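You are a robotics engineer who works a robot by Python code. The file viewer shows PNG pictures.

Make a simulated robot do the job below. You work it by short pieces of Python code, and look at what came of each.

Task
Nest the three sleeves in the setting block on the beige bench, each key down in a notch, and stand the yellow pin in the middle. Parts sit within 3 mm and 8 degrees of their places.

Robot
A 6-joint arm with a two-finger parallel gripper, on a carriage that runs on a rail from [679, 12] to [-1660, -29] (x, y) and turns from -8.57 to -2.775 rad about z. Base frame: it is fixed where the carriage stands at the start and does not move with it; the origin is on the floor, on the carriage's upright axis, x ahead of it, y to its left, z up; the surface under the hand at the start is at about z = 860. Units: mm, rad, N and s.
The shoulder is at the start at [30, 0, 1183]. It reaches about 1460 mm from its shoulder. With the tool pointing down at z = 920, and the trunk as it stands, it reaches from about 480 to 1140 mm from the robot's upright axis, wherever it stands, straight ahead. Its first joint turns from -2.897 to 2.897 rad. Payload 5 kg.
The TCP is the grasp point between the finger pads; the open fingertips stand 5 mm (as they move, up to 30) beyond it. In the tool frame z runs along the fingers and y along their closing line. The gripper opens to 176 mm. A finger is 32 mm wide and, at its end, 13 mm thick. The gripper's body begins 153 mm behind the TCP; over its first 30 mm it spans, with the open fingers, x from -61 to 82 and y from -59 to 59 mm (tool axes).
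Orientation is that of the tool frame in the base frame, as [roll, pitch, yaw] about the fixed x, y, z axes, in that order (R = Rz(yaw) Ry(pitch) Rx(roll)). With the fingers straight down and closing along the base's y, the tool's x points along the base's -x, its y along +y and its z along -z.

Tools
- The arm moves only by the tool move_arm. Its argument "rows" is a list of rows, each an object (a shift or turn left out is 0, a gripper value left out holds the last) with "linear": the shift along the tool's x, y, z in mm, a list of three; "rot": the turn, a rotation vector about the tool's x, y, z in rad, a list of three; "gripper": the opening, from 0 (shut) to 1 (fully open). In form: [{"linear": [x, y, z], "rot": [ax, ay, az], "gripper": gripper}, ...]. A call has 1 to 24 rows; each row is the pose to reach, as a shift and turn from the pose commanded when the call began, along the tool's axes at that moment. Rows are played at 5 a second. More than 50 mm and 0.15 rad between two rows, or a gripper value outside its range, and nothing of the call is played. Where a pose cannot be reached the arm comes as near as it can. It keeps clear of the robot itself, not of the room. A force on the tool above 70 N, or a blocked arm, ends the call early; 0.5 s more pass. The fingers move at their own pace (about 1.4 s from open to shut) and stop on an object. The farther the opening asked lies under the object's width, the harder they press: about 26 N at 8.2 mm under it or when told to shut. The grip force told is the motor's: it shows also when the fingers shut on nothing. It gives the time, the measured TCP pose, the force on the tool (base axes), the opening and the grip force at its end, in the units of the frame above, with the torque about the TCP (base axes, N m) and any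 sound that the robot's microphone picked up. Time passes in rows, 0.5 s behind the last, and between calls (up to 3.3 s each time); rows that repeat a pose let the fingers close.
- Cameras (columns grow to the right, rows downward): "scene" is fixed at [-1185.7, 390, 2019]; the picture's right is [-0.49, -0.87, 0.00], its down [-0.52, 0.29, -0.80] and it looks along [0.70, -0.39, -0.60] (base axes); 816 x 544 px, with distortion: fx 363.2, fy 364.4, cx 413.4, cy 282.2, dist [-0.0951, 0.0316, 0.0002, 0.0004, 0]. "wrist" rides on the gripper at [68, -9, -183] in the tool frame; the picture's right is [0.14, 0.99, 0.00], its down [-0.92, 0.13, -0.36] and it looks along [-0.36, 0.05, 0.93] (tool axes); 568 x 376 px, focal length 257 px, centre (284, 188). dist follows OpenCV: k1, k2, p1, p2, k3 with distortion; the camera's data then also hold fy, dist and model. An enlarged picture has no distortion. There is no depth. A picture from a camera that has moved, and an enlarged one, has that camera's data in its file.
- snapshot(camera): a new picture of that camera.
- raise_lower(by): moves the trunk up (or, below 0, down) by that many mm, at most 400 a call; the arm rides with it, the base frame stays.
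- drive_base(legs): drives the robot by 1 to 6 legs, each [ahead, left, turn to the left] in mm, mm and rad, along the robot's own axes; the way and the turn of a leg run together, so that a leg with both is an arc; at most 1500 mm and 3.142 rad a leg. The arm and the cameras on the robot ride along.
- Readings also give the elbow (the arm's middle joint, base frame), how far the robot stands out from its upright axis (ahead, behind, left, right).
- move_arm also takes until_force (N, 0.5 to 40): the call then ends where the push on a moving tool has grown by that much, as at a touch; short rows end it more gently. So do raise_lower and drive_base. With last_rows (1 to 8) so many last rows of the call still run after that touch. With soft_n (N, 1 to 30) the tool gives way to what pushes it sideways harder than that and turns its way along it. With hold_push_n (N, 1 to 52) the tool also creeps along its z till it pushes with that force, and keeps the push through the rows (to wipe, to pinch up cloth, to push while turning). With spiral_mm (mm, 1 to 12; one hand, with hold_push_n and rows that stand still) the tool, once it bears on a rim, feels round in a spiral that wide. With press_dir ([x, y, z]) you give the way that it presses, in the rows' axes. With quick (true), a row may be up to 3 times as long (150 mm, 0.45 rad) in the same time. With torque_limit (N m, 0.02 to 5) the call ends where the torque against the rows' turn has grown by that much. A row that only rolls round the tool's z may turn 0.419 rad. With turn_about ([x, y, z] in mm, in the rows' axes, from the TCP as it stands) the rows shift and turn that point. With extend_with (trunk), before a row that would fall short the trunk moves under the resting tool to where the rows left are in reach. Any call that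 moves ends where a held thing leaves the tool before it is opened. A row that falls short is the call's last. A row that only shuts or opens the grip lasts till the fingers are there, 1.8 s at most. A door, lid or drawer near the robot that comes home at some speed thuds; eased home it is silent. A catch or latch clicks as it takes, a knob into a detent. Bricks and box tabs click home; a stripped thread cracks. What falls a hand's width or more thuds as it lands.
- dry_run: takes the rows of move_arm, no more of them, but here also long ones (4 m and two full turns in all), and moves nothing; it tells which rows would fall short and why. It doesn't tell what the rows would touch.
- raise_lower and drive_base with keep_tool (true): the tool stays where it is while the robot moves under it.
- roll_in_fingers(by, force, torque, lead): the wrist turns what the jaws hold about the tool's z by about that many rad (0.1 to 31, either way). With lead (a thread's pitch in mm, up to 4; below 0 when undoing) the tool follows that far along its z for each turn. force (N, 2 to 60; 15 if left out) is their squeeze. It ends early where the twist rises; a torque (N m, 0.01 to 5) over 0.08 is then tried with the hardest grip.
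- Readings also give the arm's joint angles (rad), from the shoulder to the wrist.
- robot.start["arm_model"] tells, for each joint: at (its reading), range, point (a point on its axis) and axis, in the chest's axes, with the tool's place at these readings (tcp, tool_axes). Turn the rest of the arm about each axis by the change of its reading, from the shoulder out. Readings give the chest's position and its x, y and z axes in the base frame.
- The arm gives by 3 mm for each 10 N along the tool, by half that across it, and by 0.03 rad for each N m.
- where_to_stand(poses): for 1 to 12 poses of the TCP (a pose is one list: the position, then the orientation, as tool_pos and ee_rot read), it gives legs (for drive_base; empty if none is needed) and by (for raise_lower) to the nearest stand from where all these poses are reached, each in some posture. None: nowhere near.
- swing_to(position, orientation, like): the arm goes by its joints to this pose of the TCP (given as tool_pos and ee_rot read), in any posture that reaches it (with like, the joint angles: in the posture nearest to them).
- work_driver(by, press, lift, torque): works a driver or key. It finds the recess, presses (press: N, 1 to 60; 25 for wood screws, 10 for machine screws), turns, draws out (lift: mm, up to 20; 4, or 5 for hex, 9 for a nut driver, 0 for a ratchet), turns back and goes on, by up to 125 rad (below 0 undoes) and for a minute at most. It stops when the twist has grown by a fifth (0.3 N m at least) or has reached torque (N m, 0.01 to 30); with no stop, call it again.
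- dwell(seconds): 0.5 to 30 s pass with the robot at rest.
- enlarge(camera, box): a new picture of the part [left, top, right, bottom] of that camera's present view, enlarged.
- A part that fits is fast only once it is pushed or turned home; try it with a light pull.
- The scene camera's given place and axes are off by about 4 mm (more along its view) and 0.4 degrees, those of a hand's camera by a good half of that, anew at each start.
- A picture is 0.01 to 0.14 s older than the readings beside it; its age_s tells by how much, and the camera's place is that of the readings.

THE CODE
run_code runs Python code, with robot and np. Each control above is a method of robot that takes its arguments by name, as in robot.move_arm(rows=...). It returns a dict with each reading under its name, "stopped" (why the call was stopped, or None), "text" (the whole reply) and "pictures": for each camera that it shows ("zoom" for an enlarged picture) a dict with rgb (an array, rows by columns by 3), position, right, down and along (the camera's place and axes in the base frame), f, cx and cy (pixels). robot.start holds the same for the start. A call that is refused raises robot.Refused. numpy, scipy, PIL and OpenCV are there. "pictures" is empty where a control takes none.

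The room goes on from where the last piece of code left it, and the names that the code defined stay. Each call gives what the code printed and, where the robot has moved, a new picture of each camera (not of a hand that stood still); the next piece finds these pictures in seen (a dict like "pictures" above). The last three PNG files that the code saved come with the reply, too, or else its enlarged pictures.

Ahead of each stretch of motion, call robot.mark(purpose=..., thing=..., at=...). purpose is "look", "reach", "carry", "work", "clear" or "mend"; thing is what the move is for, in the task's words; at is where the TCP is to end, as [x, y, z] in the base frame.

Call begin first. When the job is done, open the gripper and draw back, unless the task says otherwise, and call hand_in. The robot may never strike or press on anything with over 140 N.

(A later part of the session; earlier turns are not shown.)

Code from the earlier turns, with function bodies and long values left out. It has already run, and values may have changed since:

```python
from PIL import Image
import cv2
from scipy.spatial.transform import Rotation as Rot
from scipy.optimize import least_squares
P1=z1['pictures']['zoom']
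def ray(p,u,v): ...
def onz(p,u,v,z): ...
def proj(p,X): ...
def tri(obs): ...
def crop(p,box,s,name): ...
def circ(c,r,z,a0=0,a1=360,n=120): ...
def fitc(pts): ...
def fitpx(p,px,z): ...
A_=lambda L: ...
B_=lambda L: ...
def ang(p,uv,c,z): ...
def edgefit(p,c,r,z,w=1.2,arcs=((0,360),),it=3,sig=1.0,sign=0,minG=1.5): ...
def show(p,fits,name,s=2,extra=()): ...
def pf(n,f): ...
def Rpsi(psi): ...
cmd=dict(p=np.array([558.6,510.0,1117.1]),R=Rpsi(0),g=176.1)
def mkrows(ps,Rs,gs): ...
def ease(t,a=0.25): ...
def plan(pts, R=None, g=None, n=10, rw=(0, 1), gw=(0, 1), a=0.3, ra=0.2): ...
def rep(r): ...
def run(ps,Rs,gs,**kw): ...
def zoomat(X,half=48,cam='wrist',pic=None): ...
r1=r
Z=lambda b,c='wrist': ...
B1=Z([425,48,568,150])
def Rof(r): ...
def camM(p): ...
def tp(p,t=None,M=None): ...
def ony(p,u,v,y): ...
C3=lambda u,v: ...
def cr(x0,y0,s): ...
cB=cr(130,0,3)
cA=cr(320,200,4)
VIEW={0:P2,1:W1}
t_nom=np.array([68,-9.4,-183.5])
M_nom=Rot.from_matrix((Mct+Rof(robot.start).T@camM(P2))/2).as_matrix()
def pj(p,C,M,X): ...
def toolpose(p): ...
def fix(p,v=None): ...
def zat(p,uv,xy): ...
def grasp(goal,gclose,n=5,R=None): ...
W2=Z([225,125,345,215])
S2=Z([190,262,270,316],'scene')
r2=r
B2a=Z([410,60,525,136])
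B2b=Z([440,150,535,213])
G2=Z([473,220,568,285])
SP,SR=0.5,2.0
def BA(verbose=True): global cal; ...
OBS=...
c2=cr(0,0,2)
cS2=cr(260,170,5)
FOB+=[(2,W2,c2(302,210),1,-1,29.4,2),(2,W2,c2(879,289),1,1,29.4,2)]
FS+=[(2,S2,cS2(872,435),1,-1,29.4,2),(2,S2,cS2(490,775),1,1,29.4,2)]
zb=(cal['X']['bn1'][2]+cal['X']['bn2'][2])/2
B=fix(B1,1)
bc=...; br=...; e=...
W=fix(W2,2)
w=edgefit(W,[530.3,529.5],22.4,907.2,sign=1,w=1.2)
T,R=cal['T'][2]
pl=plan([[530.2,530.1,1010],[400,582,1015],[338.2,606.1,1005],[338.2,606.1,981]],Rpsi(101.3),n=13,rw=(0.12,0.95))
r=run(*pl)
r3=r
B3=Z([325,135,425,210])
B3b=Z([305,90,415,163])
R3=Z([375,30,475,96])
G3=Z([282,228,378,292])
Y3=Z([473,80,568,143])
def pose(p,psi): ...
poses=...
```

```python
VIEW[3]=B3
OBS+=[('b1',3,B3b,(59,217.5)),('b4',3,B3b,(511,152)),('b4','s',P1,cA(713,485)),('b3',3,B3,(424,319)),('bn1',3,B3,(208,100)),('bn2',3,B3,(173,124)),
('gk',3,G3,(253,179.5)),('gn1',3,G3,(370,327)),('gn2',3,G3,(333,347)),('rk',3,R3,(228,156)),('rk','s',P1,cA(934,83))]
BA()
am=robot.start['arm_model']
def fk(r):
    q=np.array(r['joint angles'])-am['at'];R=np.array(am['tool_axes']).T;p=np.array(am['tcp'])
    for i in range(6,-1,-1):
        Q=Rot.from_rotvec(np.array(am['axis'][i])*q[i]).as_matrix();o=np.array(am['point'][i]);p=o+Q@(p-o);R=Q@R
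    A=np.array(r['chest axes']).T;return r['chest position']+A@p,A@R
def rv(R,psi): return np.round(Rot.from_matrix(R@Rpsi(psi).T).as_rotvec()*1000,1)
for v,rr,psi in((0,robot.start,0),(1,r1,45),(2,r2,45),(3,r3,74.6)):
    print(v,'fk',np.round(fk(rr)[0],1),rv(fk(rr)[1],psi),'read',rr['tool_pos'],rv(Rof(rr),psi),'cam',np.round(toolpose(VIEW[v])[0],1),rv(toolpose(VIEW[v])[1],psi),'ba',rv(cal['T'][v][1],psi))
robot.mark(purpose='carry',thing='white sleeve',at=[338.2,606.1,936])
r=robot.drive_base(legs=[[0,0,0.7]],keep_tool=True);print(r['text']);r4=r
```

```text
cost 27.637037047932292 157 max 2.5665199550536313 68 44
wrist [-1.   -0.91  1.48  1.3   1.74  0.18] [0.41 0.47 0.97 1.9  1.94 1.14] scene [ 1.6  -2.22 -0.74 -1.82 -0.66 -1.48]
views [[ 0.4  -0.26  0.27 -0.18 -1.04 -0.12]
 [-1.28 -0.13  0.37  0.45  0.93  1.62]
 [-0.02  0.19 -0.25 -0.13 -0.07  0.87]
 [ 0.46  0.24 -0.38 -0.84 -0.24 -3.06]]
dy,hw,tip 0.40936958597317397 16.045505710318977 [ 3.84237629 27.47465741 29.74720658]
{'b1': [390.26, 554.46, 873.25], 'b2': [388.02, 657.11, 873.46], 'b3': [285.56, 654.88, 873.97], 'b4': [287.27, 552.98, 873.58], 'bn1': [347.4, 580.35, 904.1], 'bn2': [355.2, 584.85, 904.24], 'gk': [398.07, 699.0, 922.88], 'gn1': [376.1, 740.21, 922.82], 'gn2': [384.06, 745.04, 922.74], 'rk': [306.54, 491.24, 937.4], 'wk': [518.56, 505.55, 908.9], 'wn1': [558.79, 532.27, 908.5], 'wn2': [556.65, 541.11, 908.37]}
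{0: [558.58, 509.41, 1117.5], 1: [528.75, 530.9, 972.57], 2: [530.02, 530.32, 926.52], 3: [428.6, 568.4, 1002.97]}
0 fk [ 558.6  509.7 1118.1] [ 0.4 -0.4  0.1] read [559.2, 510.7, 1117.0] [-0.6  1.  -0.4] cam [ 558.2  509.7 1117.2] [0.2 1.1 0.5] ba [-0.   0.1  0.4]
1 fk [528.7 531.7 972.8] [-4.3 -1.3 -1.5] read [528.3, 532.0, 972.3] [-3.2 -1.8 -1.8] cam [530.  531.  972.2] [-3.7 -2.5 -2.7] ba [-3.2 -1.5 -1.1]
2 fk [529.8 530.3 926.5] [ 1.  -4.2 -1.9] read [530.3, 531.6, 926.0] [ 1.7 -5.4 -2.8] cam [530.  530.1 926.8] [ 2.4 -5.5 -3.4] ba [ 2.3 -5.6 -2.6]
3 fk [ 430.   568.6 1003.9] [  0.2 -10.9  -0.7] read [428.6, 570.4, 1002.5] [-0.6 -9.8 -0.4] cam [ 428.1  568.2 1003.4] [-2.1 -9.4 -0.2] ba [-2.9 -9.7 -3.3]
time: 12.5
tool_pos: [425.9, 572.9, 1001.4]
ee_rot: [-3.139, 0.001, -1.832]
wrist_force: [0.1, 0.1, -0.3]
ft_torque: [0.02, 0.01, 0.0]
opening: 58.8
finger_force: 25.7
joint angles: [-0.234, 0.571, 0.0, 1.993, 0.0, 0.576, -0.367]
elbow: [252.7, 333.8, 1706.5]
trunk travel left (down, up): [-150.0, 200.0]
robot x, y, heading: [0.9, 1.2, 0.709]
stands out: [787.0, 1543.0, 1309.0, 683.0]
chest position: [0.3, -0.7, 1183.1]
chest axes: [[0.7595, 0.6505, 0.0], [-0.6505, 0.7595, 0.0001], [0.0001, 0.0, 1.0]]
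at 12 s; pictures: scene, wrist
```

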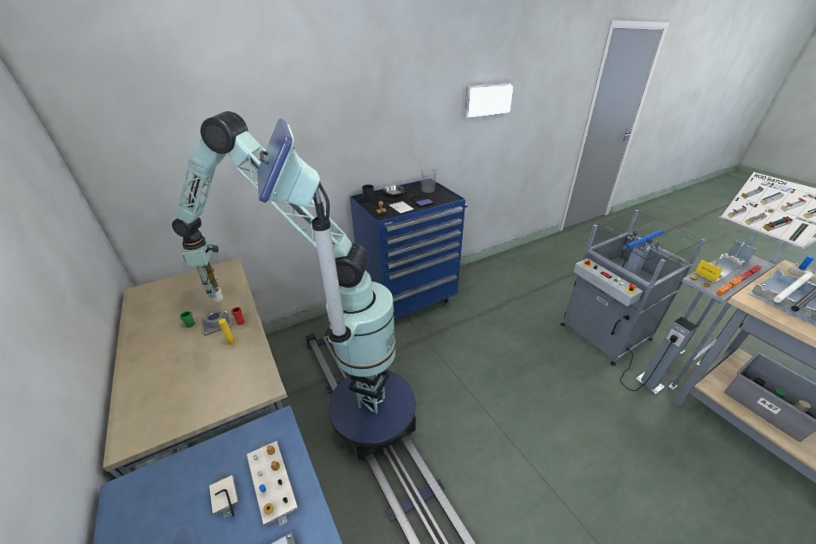

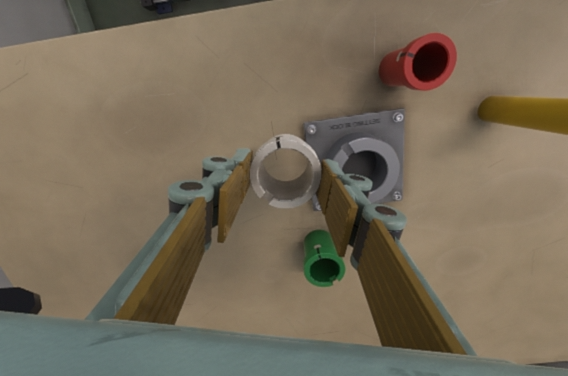

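```python
B4=Z([322,132,422,207]);B4b=Z([301,88,411,161]);R4=Z([371,27,471,93]);G4=Z([278,226,374,290])
Image.fromarray(np.vstack([np.hstack([B4['rgb'],B4b['rgb']]),np.hstack([R4['rgb'],G4['rgb']])])).save('a.png')
print('fk',np.round(fk(r)[0],1),rv(fk(r)[1],75),'read',r['tool_pos'],rv(Rof(r),75),'cam',np.round(toolpose(B4)[0],1),rv(toolpose(B4)[1],75))
def ortho(p,c,z,half,res=0.1):
    s=np.arange(-half,half+res/2,res);X,Y=np.meshgrid(c[0]+s,c[1]-s)
    uv=proj(p,np.c_[X.ravel(),Y.ravel(),np.full(X.size,z)]).astype(np.float32)
    return cv2.remap(np.ascontiguousarray(p['rgb']),uv[:,0].reshape(X.shape),uv[:,1].reshape(X.shape),cv2.INTER_CUBIC)
def track(n,p,ref=3,half=4,srch=6):
    o=[o for o in OBS if o[0]==n and o[1]==ref][0];z=cal['X'][n][2];pr=fix(o[2],ref);X=onz(pr,*o[3],z)
    t=ortho(pr,X,z,half);q=fix(p);im=ortho(q,X,z,half+srch)
    m=cv2.matchTemplate(im,t,cv2.TM_CCOEFF_NORMED);j,i=np.unravel_index(m.argmax(),m.shape)
    d=np.array([i*0.1-srch,srch-j*0.1,0]);uv=proj(q,X+d)[0];print(n,np.round(d[:2],1),round(float(m.max()),2),np.round(uv,1));return tuple(uv)
new=[(n,4,p,track(n,p)) for n,p in(('b1',B4b),('b4',B4b),('b3',B4),('bn1',B4),('bn2',B4),('gk',G4),('gn1',G4),('gn2',G4),('rk',R4))]
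```

```text
fk [ 425.3  572.1 1002.9] [ 1.3 -0.9  0.3] read [425.9, 572.9, 1001.4] [ 0.3 -2.8  0.6] cam [ 425.3  571.9 1002.7] [ 1.1 -0.5 -1.1]
b1 [0.5 0.3] 0.89 [ 57.5 215.8]
b4 [0.6 0.3] 0.95 [508.3 153.8]
b3 [0.5 0.4] 0.91 [414.7 326.4]
bn1 [0.5 0.2] 1.0 [200.2 104.2]
bn2 [0.5 0.2] 1.0 [165.2 128. ]
gk [0.5 0.4] 0.99 [247.2 180.1]
gn1 [0.5 0.4] 1.0 [363.5 327.9]
gn2 [0.5 0.5] 1.0 [326.6 348.3]
rk [0.5 0.2] 0.99 [225.2 158.9]
at 12 s; pictures: a.png
```

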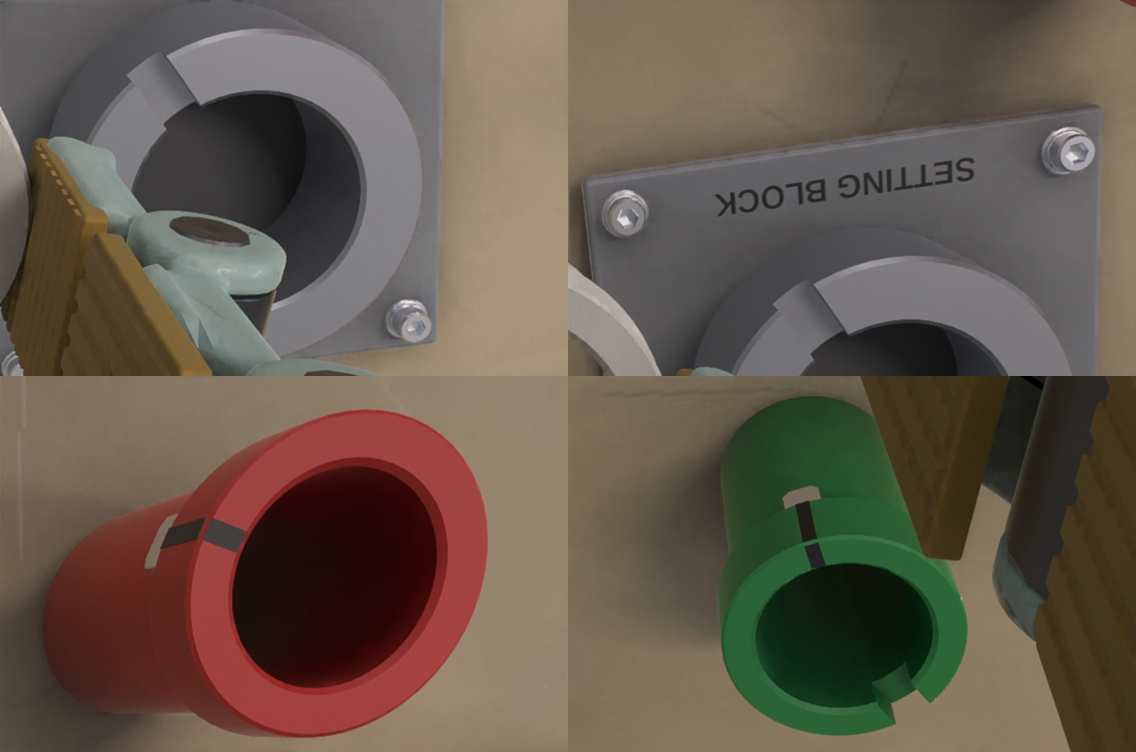

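```python
VIEW[4]=B4;OBS+=new;BA()
zb=904.15
for v,p in((3,B3),(4,B4)):
    B=fix(p,v);b=edgefit(B,[337.7,605.4],40.7,zb-0.8,w=1.0,arcs=((125,200),));pf('blk out',b)
    b=edgefit(B,[337.7,605.4],26.2,zb-1.0,w=1.0,sign=1,arcs=((110,285),(315,345)));pf('blk in',b)
    print([np.degrees(np.arctan2(*(cal['X'][n][:2]-b['c'])[::-1])) for n in('bn1','bn2')])
show(B,[b],'a.png')
BC=b['c'];print(np.mean([cal['X'][n] for n in('b1','b2','b3','b4')],0))
cmd['p']=cal['T'][4][0].copy();cmd['R']=Rpsi(75.0);print(rv(cal['T'][4][1],75))
goal=np.r_[BC-0.8*Rpsi(101.3)[:2,0],981]
pl=plan([goal+[0,0,22],goal],Rpsi(101.3),n=7)
print(goal,robot.dry_run(rows=mkrows(*pl))['text'])
way=[([338,606,935],101),([394,721,941],50),([394,721,1020],50),([338,606,1030],200),([338,606,949],200),([286,501,956],150),([286,501,1050],150),([338,606,1050],87),([170,558,990],87),([170,558,1110],87),([338,606,1110],87)]
print(robot.dry_run(rows=mkrows([np.array(w[0],float) for w in way],[Rpsi(w[1]) for w in way],[None]*len(way)))['text'])
```

```text
cost 29.06287489685362 181 max 2.4057042520844263 16 53
wrist [-1.03 -0.99  1.54  0.92  1.74  0.15] [0.39 0.45 0.97 1.82 1.84 1.12] scene [ 2.02 -2.17 -0.67 -1.71 -0.59 -1.54]
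views [[ 0.46 -0.28  0.31 -0.14 -1.07 -0.26]
 [-1.18 -0.1   0.41  0.6   0.73  1.54]
 [ 0.07  0.23 -0.21  0.03 -0.1   0.71]
 [ 0.59  0.25 -0.37 -0.35 -0.62 -3.08]
 [-0.27 -0.07 -0.11 -0.85  0.71  0.16]]
dy,hw,tip 0.3809637806720795 16.039042771663773 [ 3.83105186 27.40162932 29.64808834]
{'b1': [390.41, 554.52, 873.36], 'b2': [388.17, 657.16, 873.58], 'b3': [285.78, 654.92, 874.12], 'b4': [287.5, 553.12, 873.67], 'bn1': [347.58, 580.39, 904.21], 'bn2': [355.44, 584.83, 904.47], 'gk': [398.21, 699.06, 922.98], 'gn1': [376.16, 740.43, 922.77], 'gn2': [384.24, 745.02, 922.91], 'rk': [306.76, 491.33, 937.47], 'wk': [518.66, 505.61, 909.02], 'wn1': [558.88, 532.31, 908.62], 'wn2': [556.74, 541.15, 908.49]}
{0: [558.65, 509.39, 1117.53], 1: [528.85, 530.94, 972.61], 2: [530.11, 530.36, 926.56], 3: [428.73, 568.42, 1002.98], 4: [425.02, 571.84, 1002.57]}
blk out [337.6  605.91] r 39.68 z 903.35 res 0.025 38 38
blk in [337.87 605.27] r 26.28 z 903.15 res 0.082 103 85
[np.float64(-68.66221154485636), np.float64(-49.30013163684556)]
blk out [337.57 605.83] r 39.62 z 903.35 res 0.039 38 38
blk in [337.87 605.19] r 26.29 z 903.15 res 0.071 103 86
[np.float64(-68.60709077638363), np.float64(-49.19488703172274)]
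[337.96292056 604.93182188 873.68407588]
[ 0.2  0.2 -0.9]
[337.71510795 605.97046365 981.        ] every row is in reach
every row is in reach
at 12 s; pictures: scene, wrist, a.png
```

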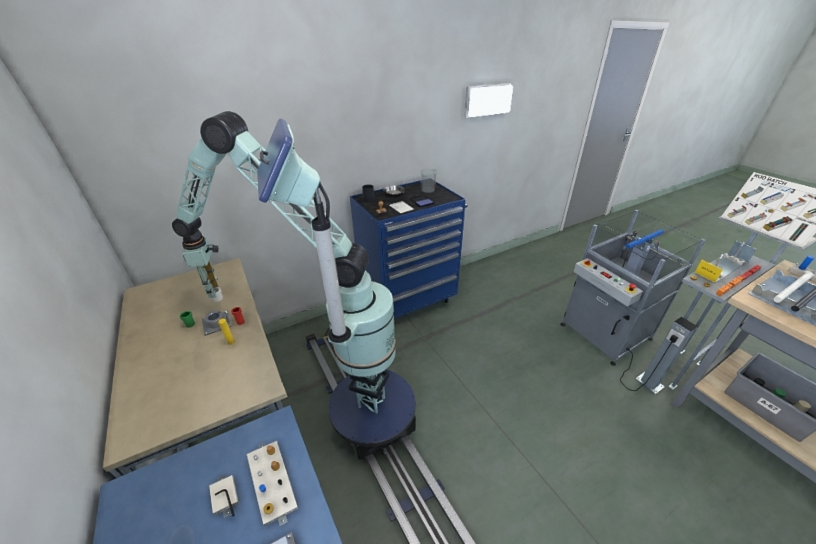

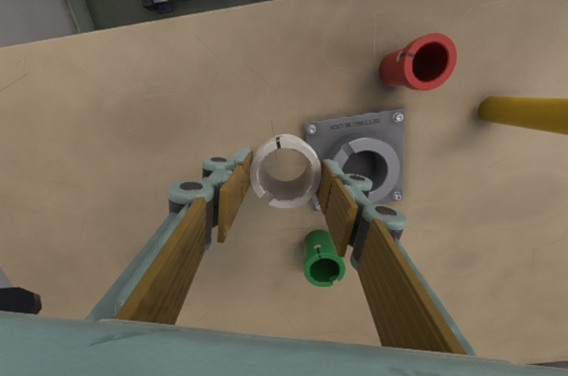

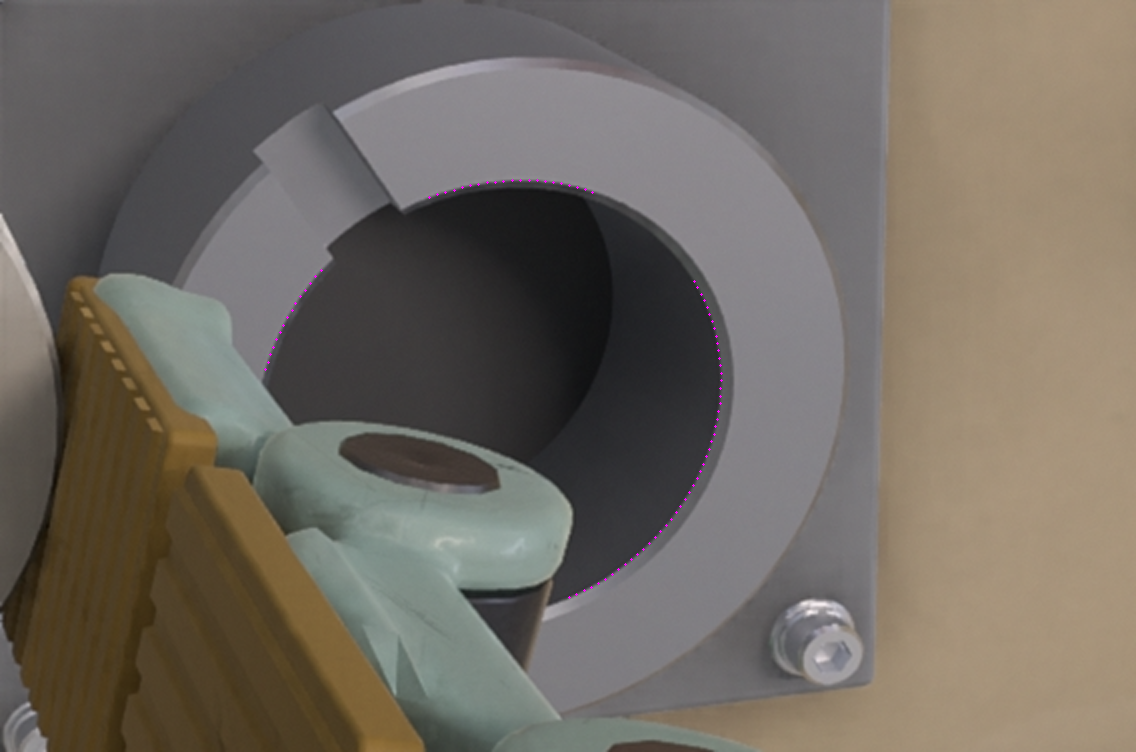

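```python
BC=np.array([337.8,605.3])
robot.mark(purpose='carry',thing='white sleeve',at=[337.7,606.0,936])
r=run(*pl);r5=r
H5=Z([222,105,352,215]);S5=Z([180,275,260,340],'scene');B5=Z([210,70,370,215])
```

```text
{'stopped': None, 'time': 14.3, 'tool_pos': [338.6, 606.7, 980.7], 'ee_rot': [-3.141, 0.002, -1.372], 'wrist_force': [1.1, -0.1, -1.2], 'ft_torque': [0.05, 0.0, 0.01], 'opening': 58.8, 'finger_force': 25.9, 'joint angles': [-0.368, 0.581, 0.0, 2.044, 0.003, 0.515, -0.695], 'chest position': [0.2, -0.8, 1183.1]}
cmd [337.72 605.97 981.  ] ["joints allow a turn about the tool's z of: [3.665, -2.269]"]
at 14 s; pictures: scene, wrist, 045_zoom.png, 046_zoom.png, 047_zoom.png
```

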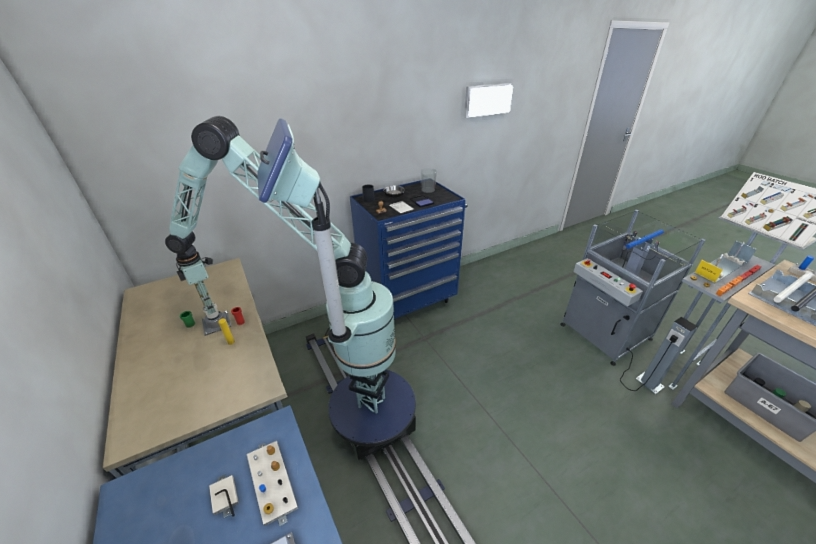

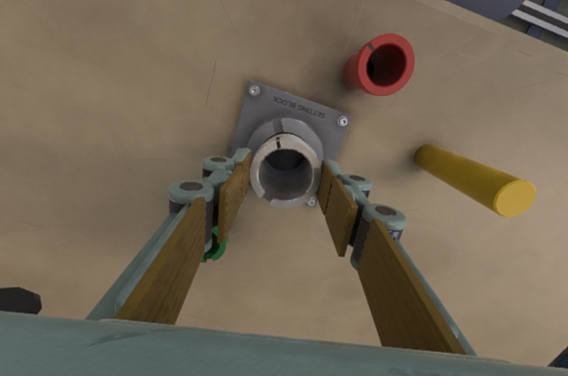

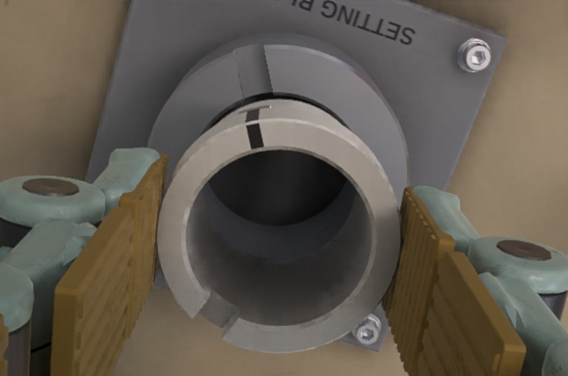

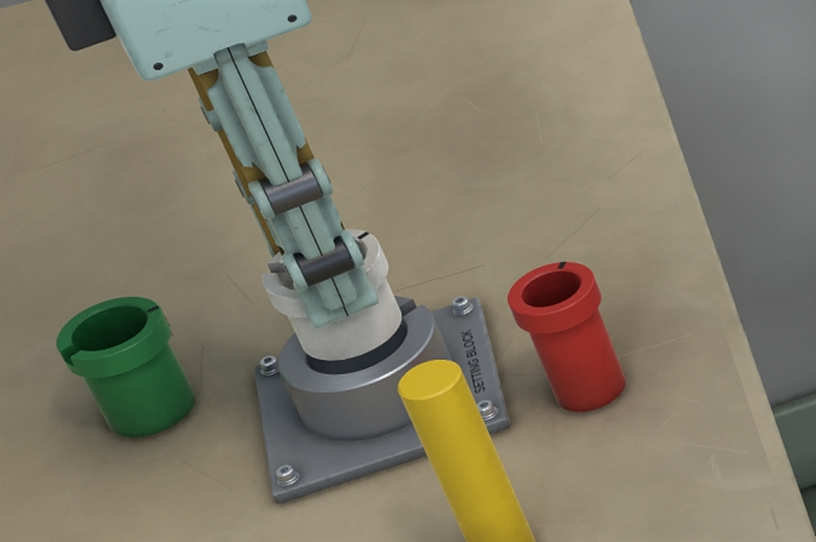

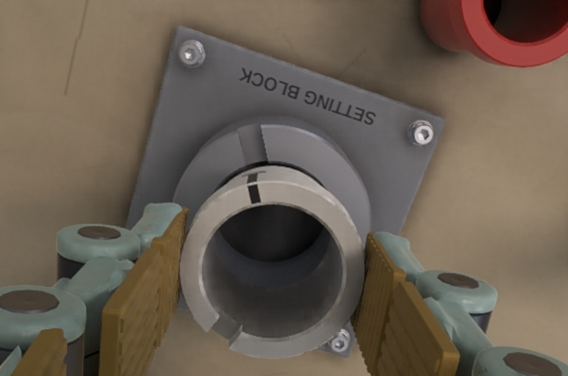

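```python
B5b=Z([243,78,353,151]);R5=Z([332,29,432,99]);Y5=Z([465,165,560,228]);Y5b=Z([395,125,490,188]);W5=Z([225,125,345,215])
new=[(n,5,p,track(n,p)) for n,p in(('b1',B5b),('b4',B5b),('b3',W5),('rk',R5))]+[(n,5,B5b,track(n,B5b,half=1.5,srch=2)) for n in('bn1','bn2')]
crop(B5b,(0,0,568,376),3,'a.png')
Image.fromarray(np.vstack([np.hstack([W5['rgb'],R5['rgb']]),np.hstack([Y5b['rgb'],Y5['rgb']])])).save('b.png')
```

```text
b1 [ 0.5 -0.5] 0.81 [55.4 63.3]
b4 [ 0.9 -0.5] 0.85 [518.6 226.5]
b3 [ 0.7 -0.6] 0.78 [393.9 323.4]
rk [ 0.5 -0.3] 0.93 [227.1  96.6]
bn1 [ 0.6 -0.7] 0.87 [211.4 277.5]
bn2 [ 0.9 -0.5] 0.65 [163.4 286.3]
at 14 s; pictures: a.png, b.png
```

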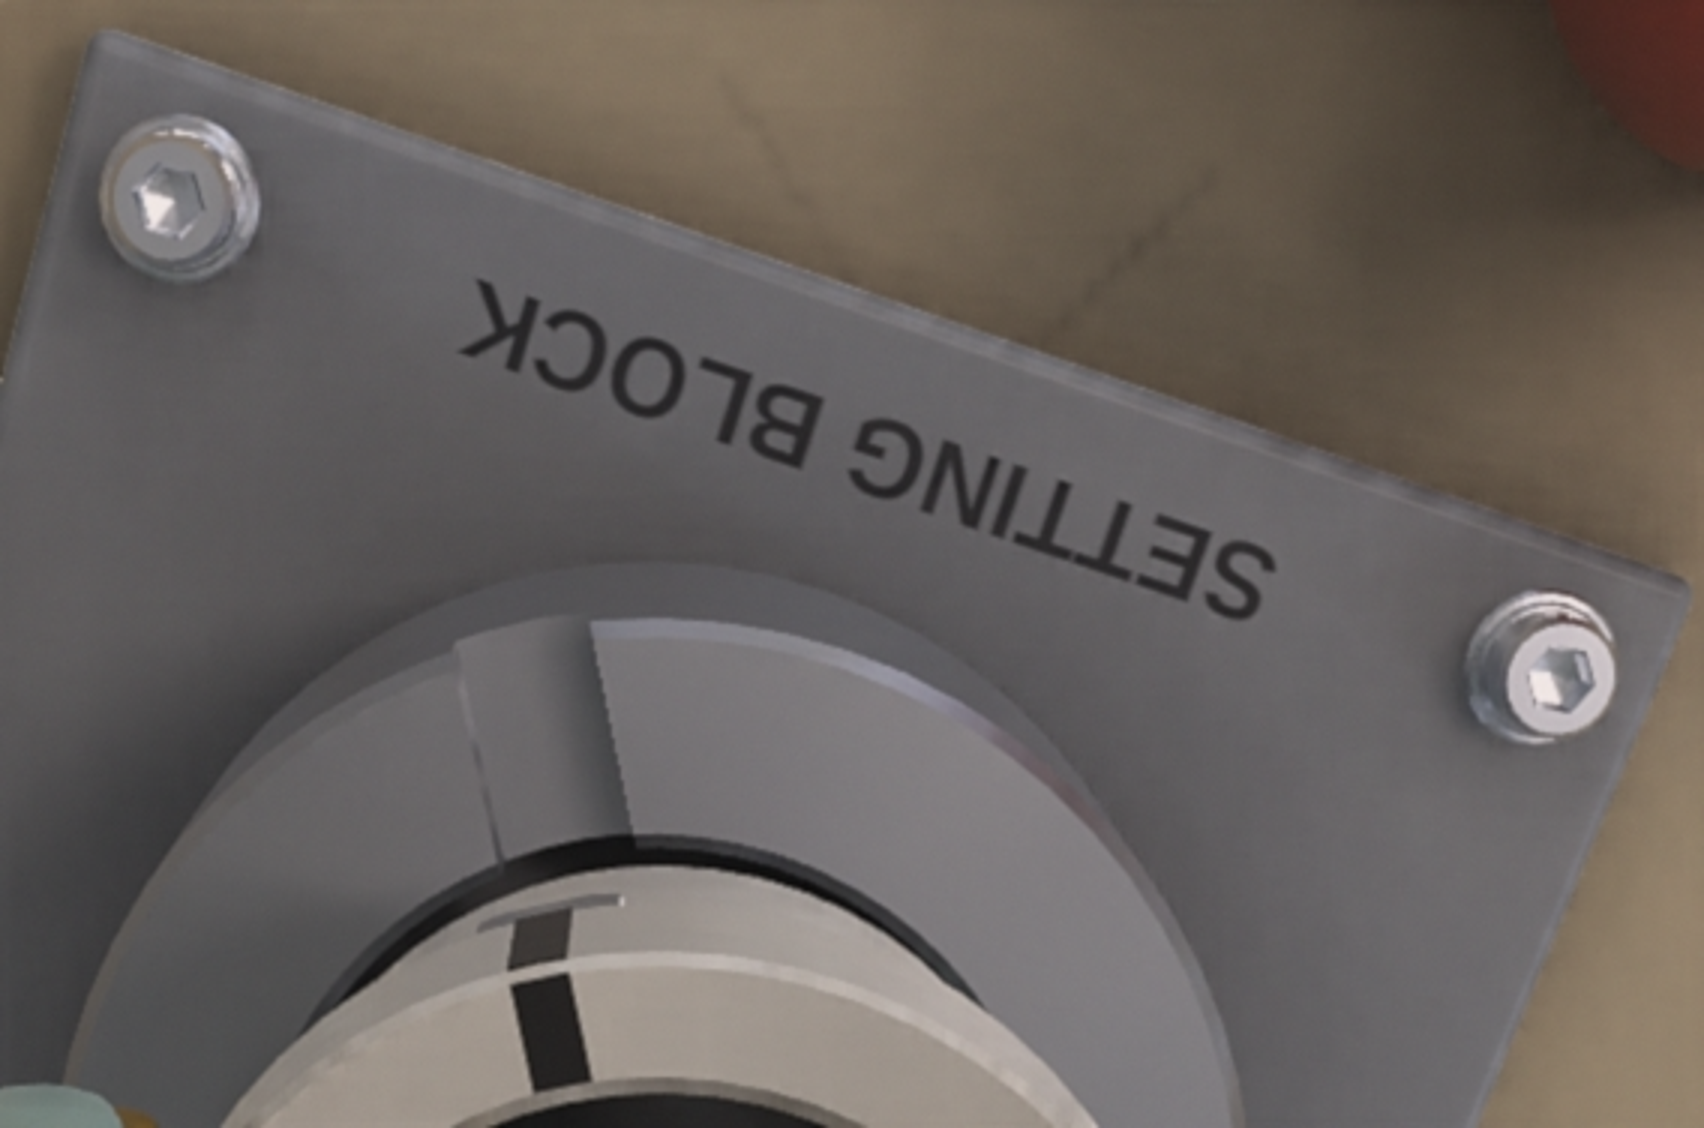

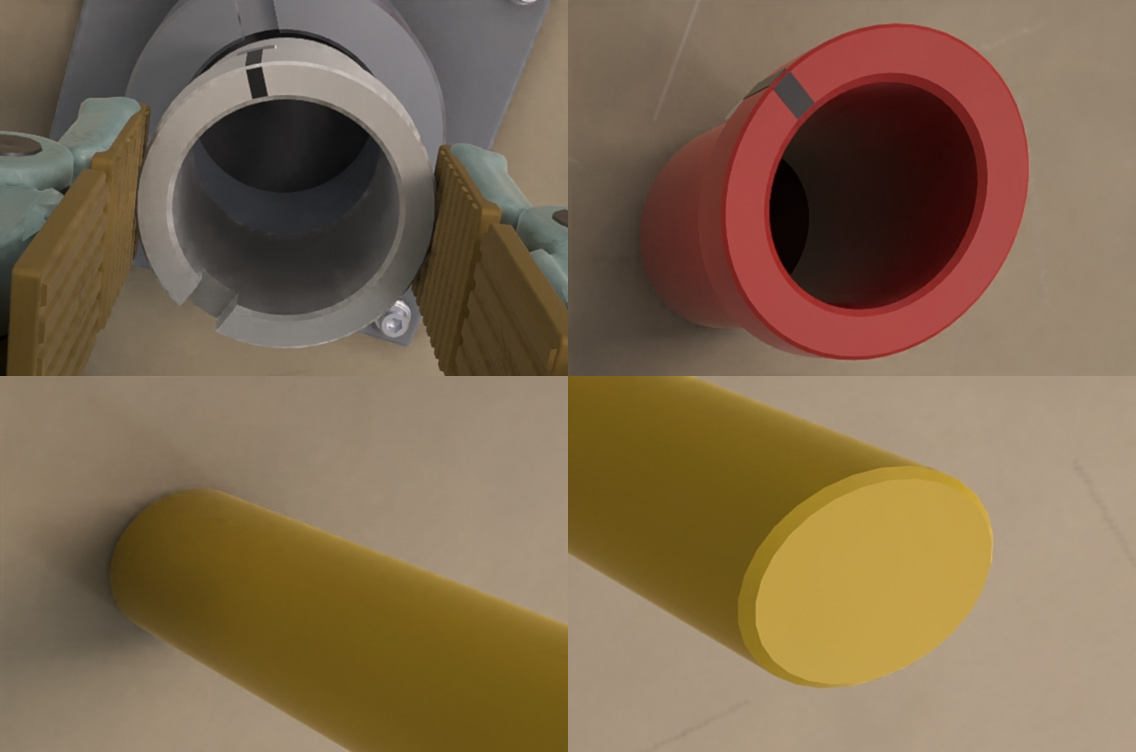

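```python
new=[('b1',5,B5b,C3(168,201)),('b4',5,B5b,C3(1561,679)),('b3',5,W5,(394,324)),('rk',5,R5,(227,96)),('bn1',5,B5b,C3(634,834)),('bn2',5,B5b,C3(497,861))]
VIEW[5]=B5b;OBS+=new+[('pt',5,Y5,(304,207)),('pt','s',P1,cA(552,410))];BA()
T,R=cal['T'][5];print(rv(R,101.3),rv(fk(r)[1],101.3))
zb=(cal['X']['bn1'][2]+cal['X']['bn2'][2])/2
B=fix(B5b,5);H=fix(H5,5);W=fix(W5,5)
print('blk top inner',fitpx(B,[C3(*q) for q in[(634,834),(497,861),(305,1025),(385,925),(760,846),(860,886),(945,955)]],zb))
bo=edgefit(H,BC,40.7,zb-0.8,w=0.6,arcs=((190,235),(335,380)));pf('blk out',bo)
zt=T[2]-17.9
w=edgefit(W,BC,22.3,zt-1,sign=1,w=1.2);pf('white top',w)
print('key',ang(B,C3(552,1033),w['c'],zt),'notch',[ang(B,C3(*q),BC,zb) for q in[(634,834),(497,861),(594,638),(458,668)]])
k1,k2=onz(B,*C3(478,927),zt-14),onz(B,*C3(624,902),zt-14);print('key w',np.linalg.norm(k1-k2),(k1+k2)/2-np.r_[w['c'],0])
wb=edgefit(B,w['c'],25.5,zt-47.5,w=0.8,sign=-1,arcs=((245,325),));pf('white bottom outer',wb)
show(W,[w],'a.png',extra=[circ(w['c'],w['r'],zt-48.5,n=40)]);show(H,[bo],'b.png',extra=[circ(BC,27,zb,n=60),circ(BC,40,zb,n=60)])
```

```text
cost 33.2804343182814 203 max 2.280928986055461 85 61
wrist [-1.05 -0.94  1.59  1.09  1.63  0.26] [0.38 0.42 0.97 1.7  1.72 1.07] scene [ 2.96 -3.6  -1.08 -1.26 -0.55 -0.99]
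views [[ 0.44 -0.27  0.24 -0.24 -1.24 -0.14]
 [-1.14 -0.16  0.39  0.63  0.6   1.69]
 [ 0.15  0.19 -0.21  0.13 -0.25  1.  ]
 [ 0.69  0.15 -0.43 -0.45 -0.79 -2.94]
 [-0.17 -0.17 -0.17 -0.94  0.51  0.28]
 [-0.25  0.32  0.18 -0.4   0.38 -0.89]]
dy,hw,tip 0.3452221623801876 16.031685899252302 [ 3.79342971 27.30181535 29.5671077 ]
{'b1': [390.44, 554.6, 872.99], 'b2': [388.33, 657.01, 873.66], 'b3': [286.07, 654.74, 874.25], 'b4': [287.8, 552.92, 873.89], 'bn1': [347.88, 580.16, 904.51], 'bn2': [355.69, 584.66, 904.62], 'gk': [398.35, 698.87, 923.03], 'gn1': [376.31, 740.22, 922.81], 'gn2': [384.39, 744.79, 922.97], 'pt': [174.06, 558.06, 989.03], 'rk': [306.88, 491.26, 937.35], 'wk': [518.73, 505.57, 909.11], 'wn1': [558.92, 532.26, 908.71], 'wn2': [556.78, 541.09, 908.58]}
{0: [558.63, 509.4, 1117.47], 1: [528.9, 530.88, 972.59], 2: [530.19, 530.32, 926.56], 3: [428.83, 568.32, 1002.92], 4: [425.11, 571.74, 1002.51], 5: [337.84, 605.37, 981.31]}
[ 1.1  1.7 -2. ] [2.2 0.5 0.7]
blk top inner (array([338.10508259, 605.00555111]), np.float64(26.95226566012384), np.float64(0.1069371476030274))
blk out [338.33 604.72] r 40.04 z 903.7647933285107 res 0.044 46 35
white top [338.14 604.47] r 22.3 z 962.4144978430601 res 0.03 173 169
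key (np.float64(-58.9), np.float64(26.2)) notch [(np.float64(-68.1), np.float64(27.2)), (np.float64(-49.1), np.float64(27.4)), (np.float64(-65.3), np.float64(39.6)), (np.float64(-52.5), np.float64(39.6))]
key w 7.9395164946352015 [ 14.92043265 -25.59430875 949.41449784]
white bottom outer [338.06 603.77] r 25.49 z 915.9144978430601 res 0.022 40 40
at 14 s; pictures: a.png, b.png
```

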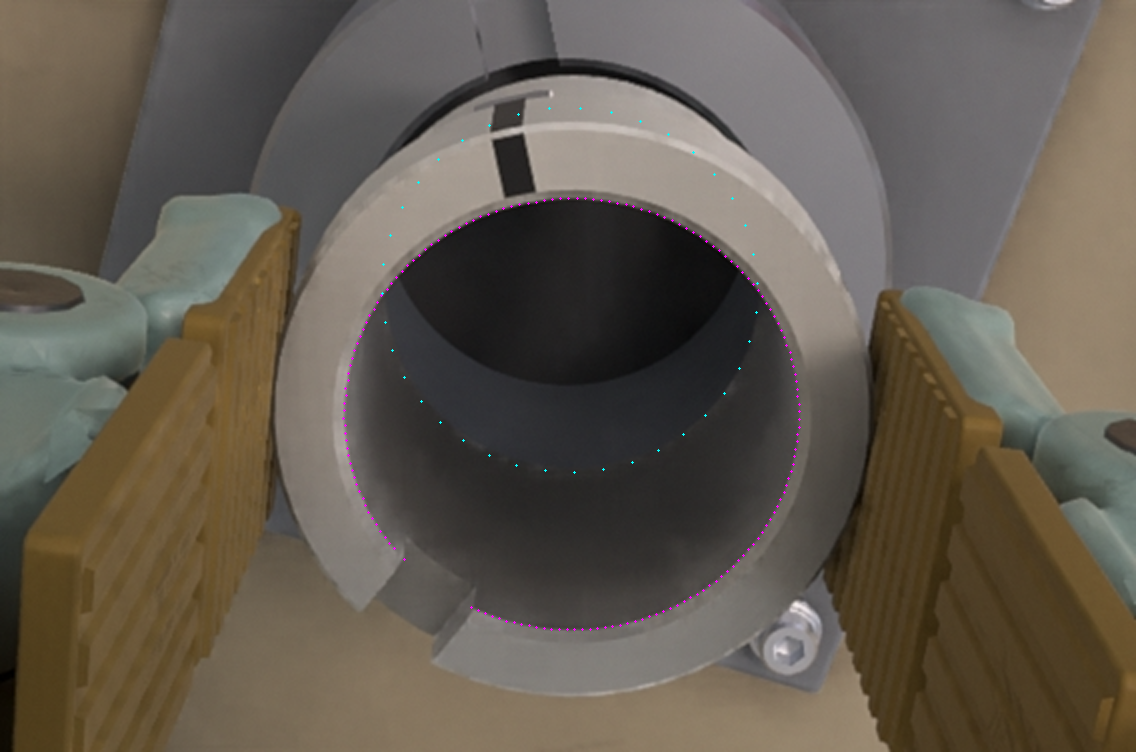

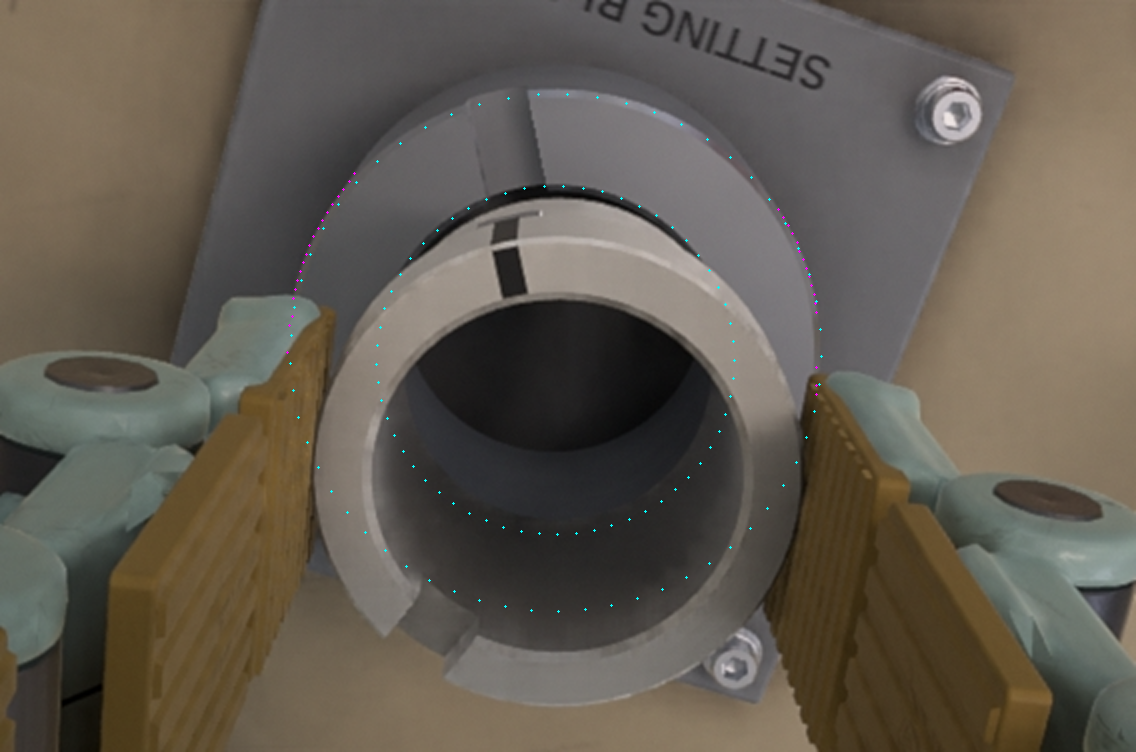

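```python
def insert(dxy,psi,zend,f=8,n=9):
    p0=cmd['p'].copy();R0_=cmd['R'];rvv=Rot.from_matrix(R0_.T@Rpsi(psi)).as_rotvec()
    ps=[np.array([p0[0]+dxy[0],p0[1]+dxy[1],p0[2]+(zend-p0[2])*(i+1)/n]) for i in range(n)]
    return run(ps,[Rpsi(psi)]*n,[None]*n,until_force=f)
BC=np.array([338.15,604.9])
r=insert([0.05,0.45],101.5,934.0,n=10);r6=r
H6=Z([222,105,352,215]);S6=Z([180,275,260,340],'scene');print(fk(r)[0],toolpose(H6)[0])
```

```text
{'stopped': "stopped in row 10: the force on the tool changed by as much as was asked; the commanded pose now lies on the row's line, as far along as the tool got", 'time': 17.1, 'tool_pos': [337.7, 607.0, 937.8], 'ee_rot': [-3.14, 0.002, -1.374], 'wrist_force': [-0.3, 1.0, 0.2], 'ft_torque': [0.01, 0.02, 0.01], 'opening': 58.8, 'finger_force': 25.2, 'joint angles': [-0.37, 0.642, 0.0, 2.058, 0.0, 0.44, -0.688], 'chest position': [0.2, -0.7, 1183.0]}
cmd [337.77 606.42 934.  ] ["joints allow a turn about the tool's z of: [3.665, -2.269]", "stopped in row 10: the force on the tool changed by as much as was asked; the commanded pose now lies on the row's line, as far along as the tool got"]
[338.54601653 606.78223331 937.3410967 ] [337.10501089 607.20584913 936.45185782]
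at 17 s; pictures: scene, wrist, 055_zoom.png, 056_zoom.png
```

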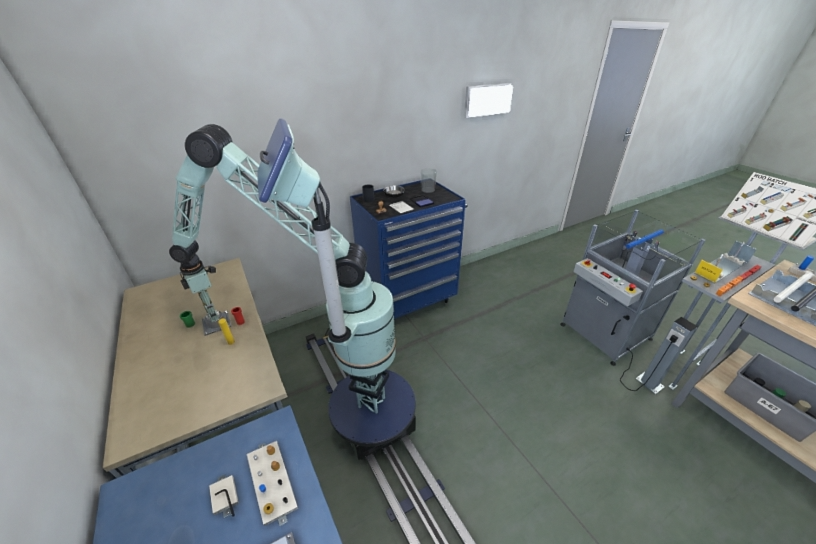

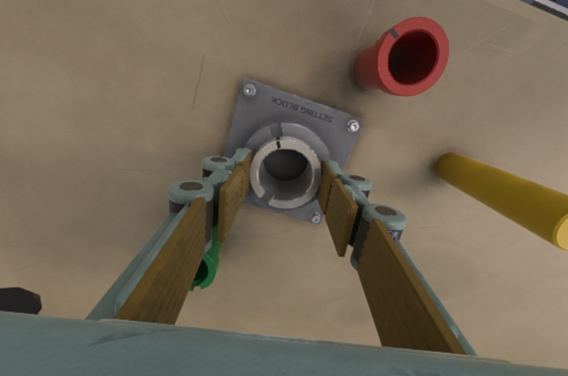

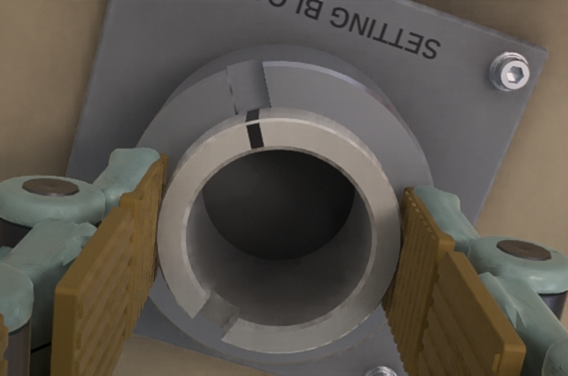

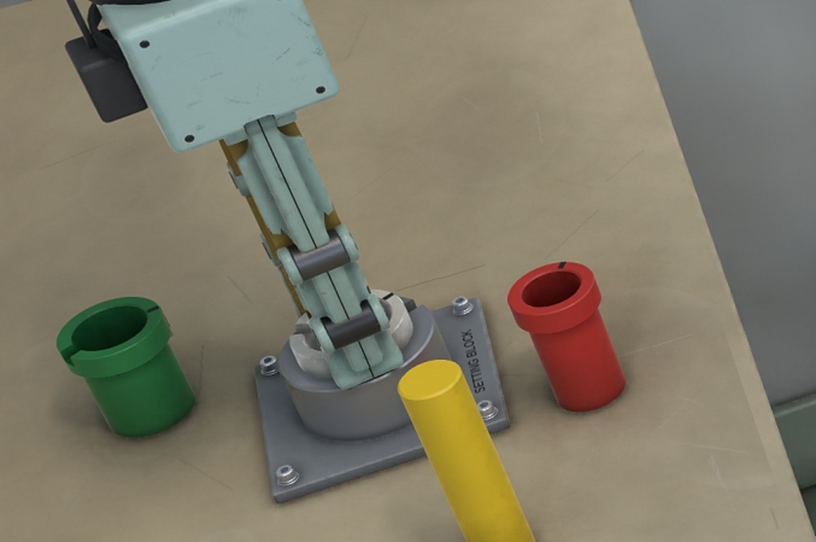

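```python
cmd['p'][2]=937.0
G=fix(G4,4);g=edgefit(G,[393.7,721.1],18.7,922,sign=1,w=0.9);pf('green',g);print(ang(G,(247.2,180.1),g['c'],923))
GC=g['c']
robot.mark(purpose='clear',thing='white sleeve',at=cmd['p'].tolist())
r=run([cmd['p']],[cmd['R']],[76])
robot.mark(purpose='reach',thing='green sleeve',at=[GC[0],GC[1],941.5])
pl=plan([cmd['p']+[0,0,50],cmd['p']+[0,0,55],[GC[0],GC[1],990],[GC[0],GC[1],970]],Rpsi(70),n=9,rw=(0.2,1))
print(robot.dry_run(rows=mkrows(*pl))['text'])
r=run(*pl);r7=r
G7=Z([232,123,337,193]);S7=Z([170,275,250,340],'scene')
```

```text
green [393.82 720.84] r 18.79 z 922 res 0.048 171 167
(np.float64(-78.3), np.float64(22.4))
{'stopped': None, 'time': 17.6, 'tool_pos': [337.7, 607.0, 937.8], 'ee_rot': [-3.14, 0.002, -1.374], 'wrist_force': [-0.1, 0.2, 0.3], 'ft_torque': [0.02, 0.02, 0.03], 'opening': 75.9, 'finger_force': 0.1, 'joint angles': [-0.37, 0.642, 0.0, 2.058, 0.0, 0.438, -0.688], 'chest position': [0.2, -0.7, 1183.1]}
cmd [337.77 606.42 937.  ] ['mean force: [-0.22, -0.06, 0.06]', "joints allow a turn about the tool's z of: [3.665, -2.269]"]
every row is in reach
{'stopped': None, 'time': 19.8, 'tool_pos': [394.5, 722.6, 968.7], 'ee_rot': [3.14, -0.001, -1.922], 'wrist_force': [0.0, 0.8, 0.5], 'ft_torque': [0.0, 0.02, 0.0], 'opening': 75.9, 'finger_force': 0.2, 'joint angles': [-0.377, 0.724, 0.0, 1.737, 0.0, 0.682, -0.138], 'chest position': [0.2, -0.7, 1183.1]}
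cmd [393.82 720.84 970.  ] ["joints allow a turn about the tool's z of: [3.142, -2.793]"]
at 20 s; pictures: scene, wrist, 061_zoom.png, 062_zoom.png
```

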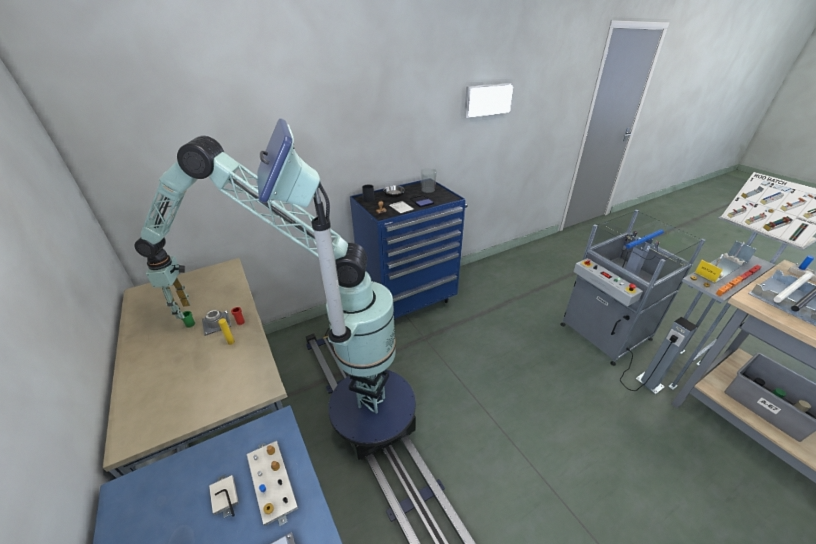

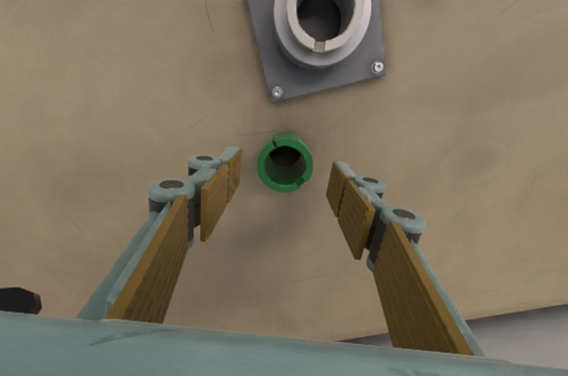

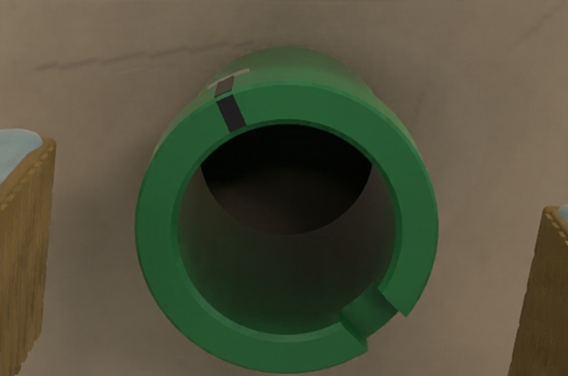

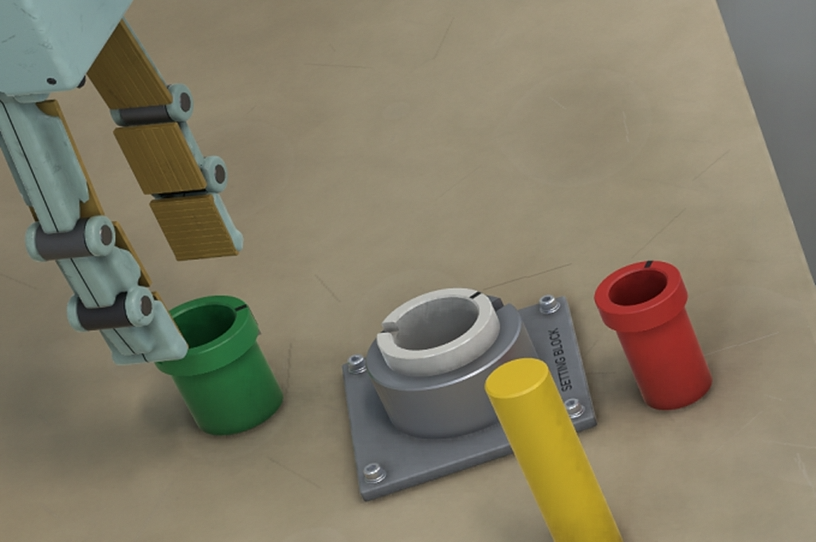

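```python
B7=Z([272,0,392,80]);B7b=Z([245,50,340,113])
new=[(n,7,p,track(n,p)) for n,p in(('b3',B7),('gk',G7))]+[('b2',7,B7b,track('b2',B7b,ref=0)),('gn1',7,G7,(407.5,317)),('gn2',7,G7,(368,350))]
VIEW[7]=G7;OBS+=new;BA()
T,R=cal['T'][7];print(rv(R,70),rv(fk(r)[1],70),fk(r)[0])
zg=cal['X']['gk'][2]
G=fix(G7,7);g=edgefit(G,GC,18.7,zg-1,sign=1,w=0.7);pf('green',g);print('in tool',R.T@(np.r_[g['c'],zg]-T),np.r_[g['c'],zg]-T)
show(G,[g],'a.png');crop(B7,(0,0,568,376),3,'b.png')
```

```text
b3 [1.6 1. ] 0.61 [502.5 312.8]
gk [0.8 0.8] 0.91 [232.6 115.5]
b2 [0.5 1.4] 0.46 [196.7 254.7]
cost 41.29865923259042 219 max 2.2980018855925977 16 66
wrist [-1.16 -0.58  1.51  2.52  2.51  0.98] [0.38 0.41 0.95 1.68 1.75 1.04] scene [ 1.76 -2.46 -0.07 -1.98 -0.36 -1.26]
views [[ 0.65 -0.12  0.15  0.   -1.82 -0.28]
 [-1.04 -0.14  0.3   0.92  0.05  1.44]
 [ 0.34  0.15 -0.33 -0.08 -0.13  1.  ]
 [ 0.72  0.27 -0.51 -0.43 -1.3  -3.1 ]
 [-0.13 -0.04 -0.26 -0.93  0.02  0.12]
 [-0.19  0.49 -0.03 -0.37  0.23 -1.13]
 [-0.49 -0.6   0.79 -1.11  1.13 -0.4 ]]
dy,hw,tip 0.39423682592867737 16.03658883387582 [ 3.90818171 27.53882716 29.88130461]
{'b1': [390.59, 554.6, 872.76], 'b2': [388.13, 657.61, 872.35], 'b3': [286.34, 654.89, 873.7], 'b4': [287.88, 553.03, 873.37], 'bn1': [347.99, 580.26, 904.12], 'bn2': [355.81, 584.75, 904.28], 'gk': [398.55, 699.17, 922.41], 'gn1': [376.53, 740.47, 922.2], 'gn2': [384.56, 745.14, 922.23], 'pt': [174.08, 558.33, 988.63], 'rk': [306.85, 491.37, 937.07], 'wk': [518.83, 505.55, 908.73], 'wn1': [559.1, 532.24, 908.31], 'wn2': [556.96, 541.08, 908.18]}
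{0: [558.83, 509.54, 1117.38], 1: [528.99, 530.89, 972.5], 2: [530.38, 530.29, 926.44], 3: [428.86, 568.44, 1002.84], 4: [425.15, 571.87, 1002.42], 5: [337.9, 605.54, 981.1], 7: [394.02, 721.82, 969.06]}
[-3.2  0.2 -0.6] [-1.2  0.7  1.6] [393.8023127  721.50421178 969.72055231]
green [394.22 721.05] r 18.83 z 921.4146235555882 res 0.025 150 149
in tool [ 0.50773467 -0.40414179 46.64820869] [  0.19676332  -0.76651672 -46.64600986]
at 20 s; pictures: a.png, b.png
```

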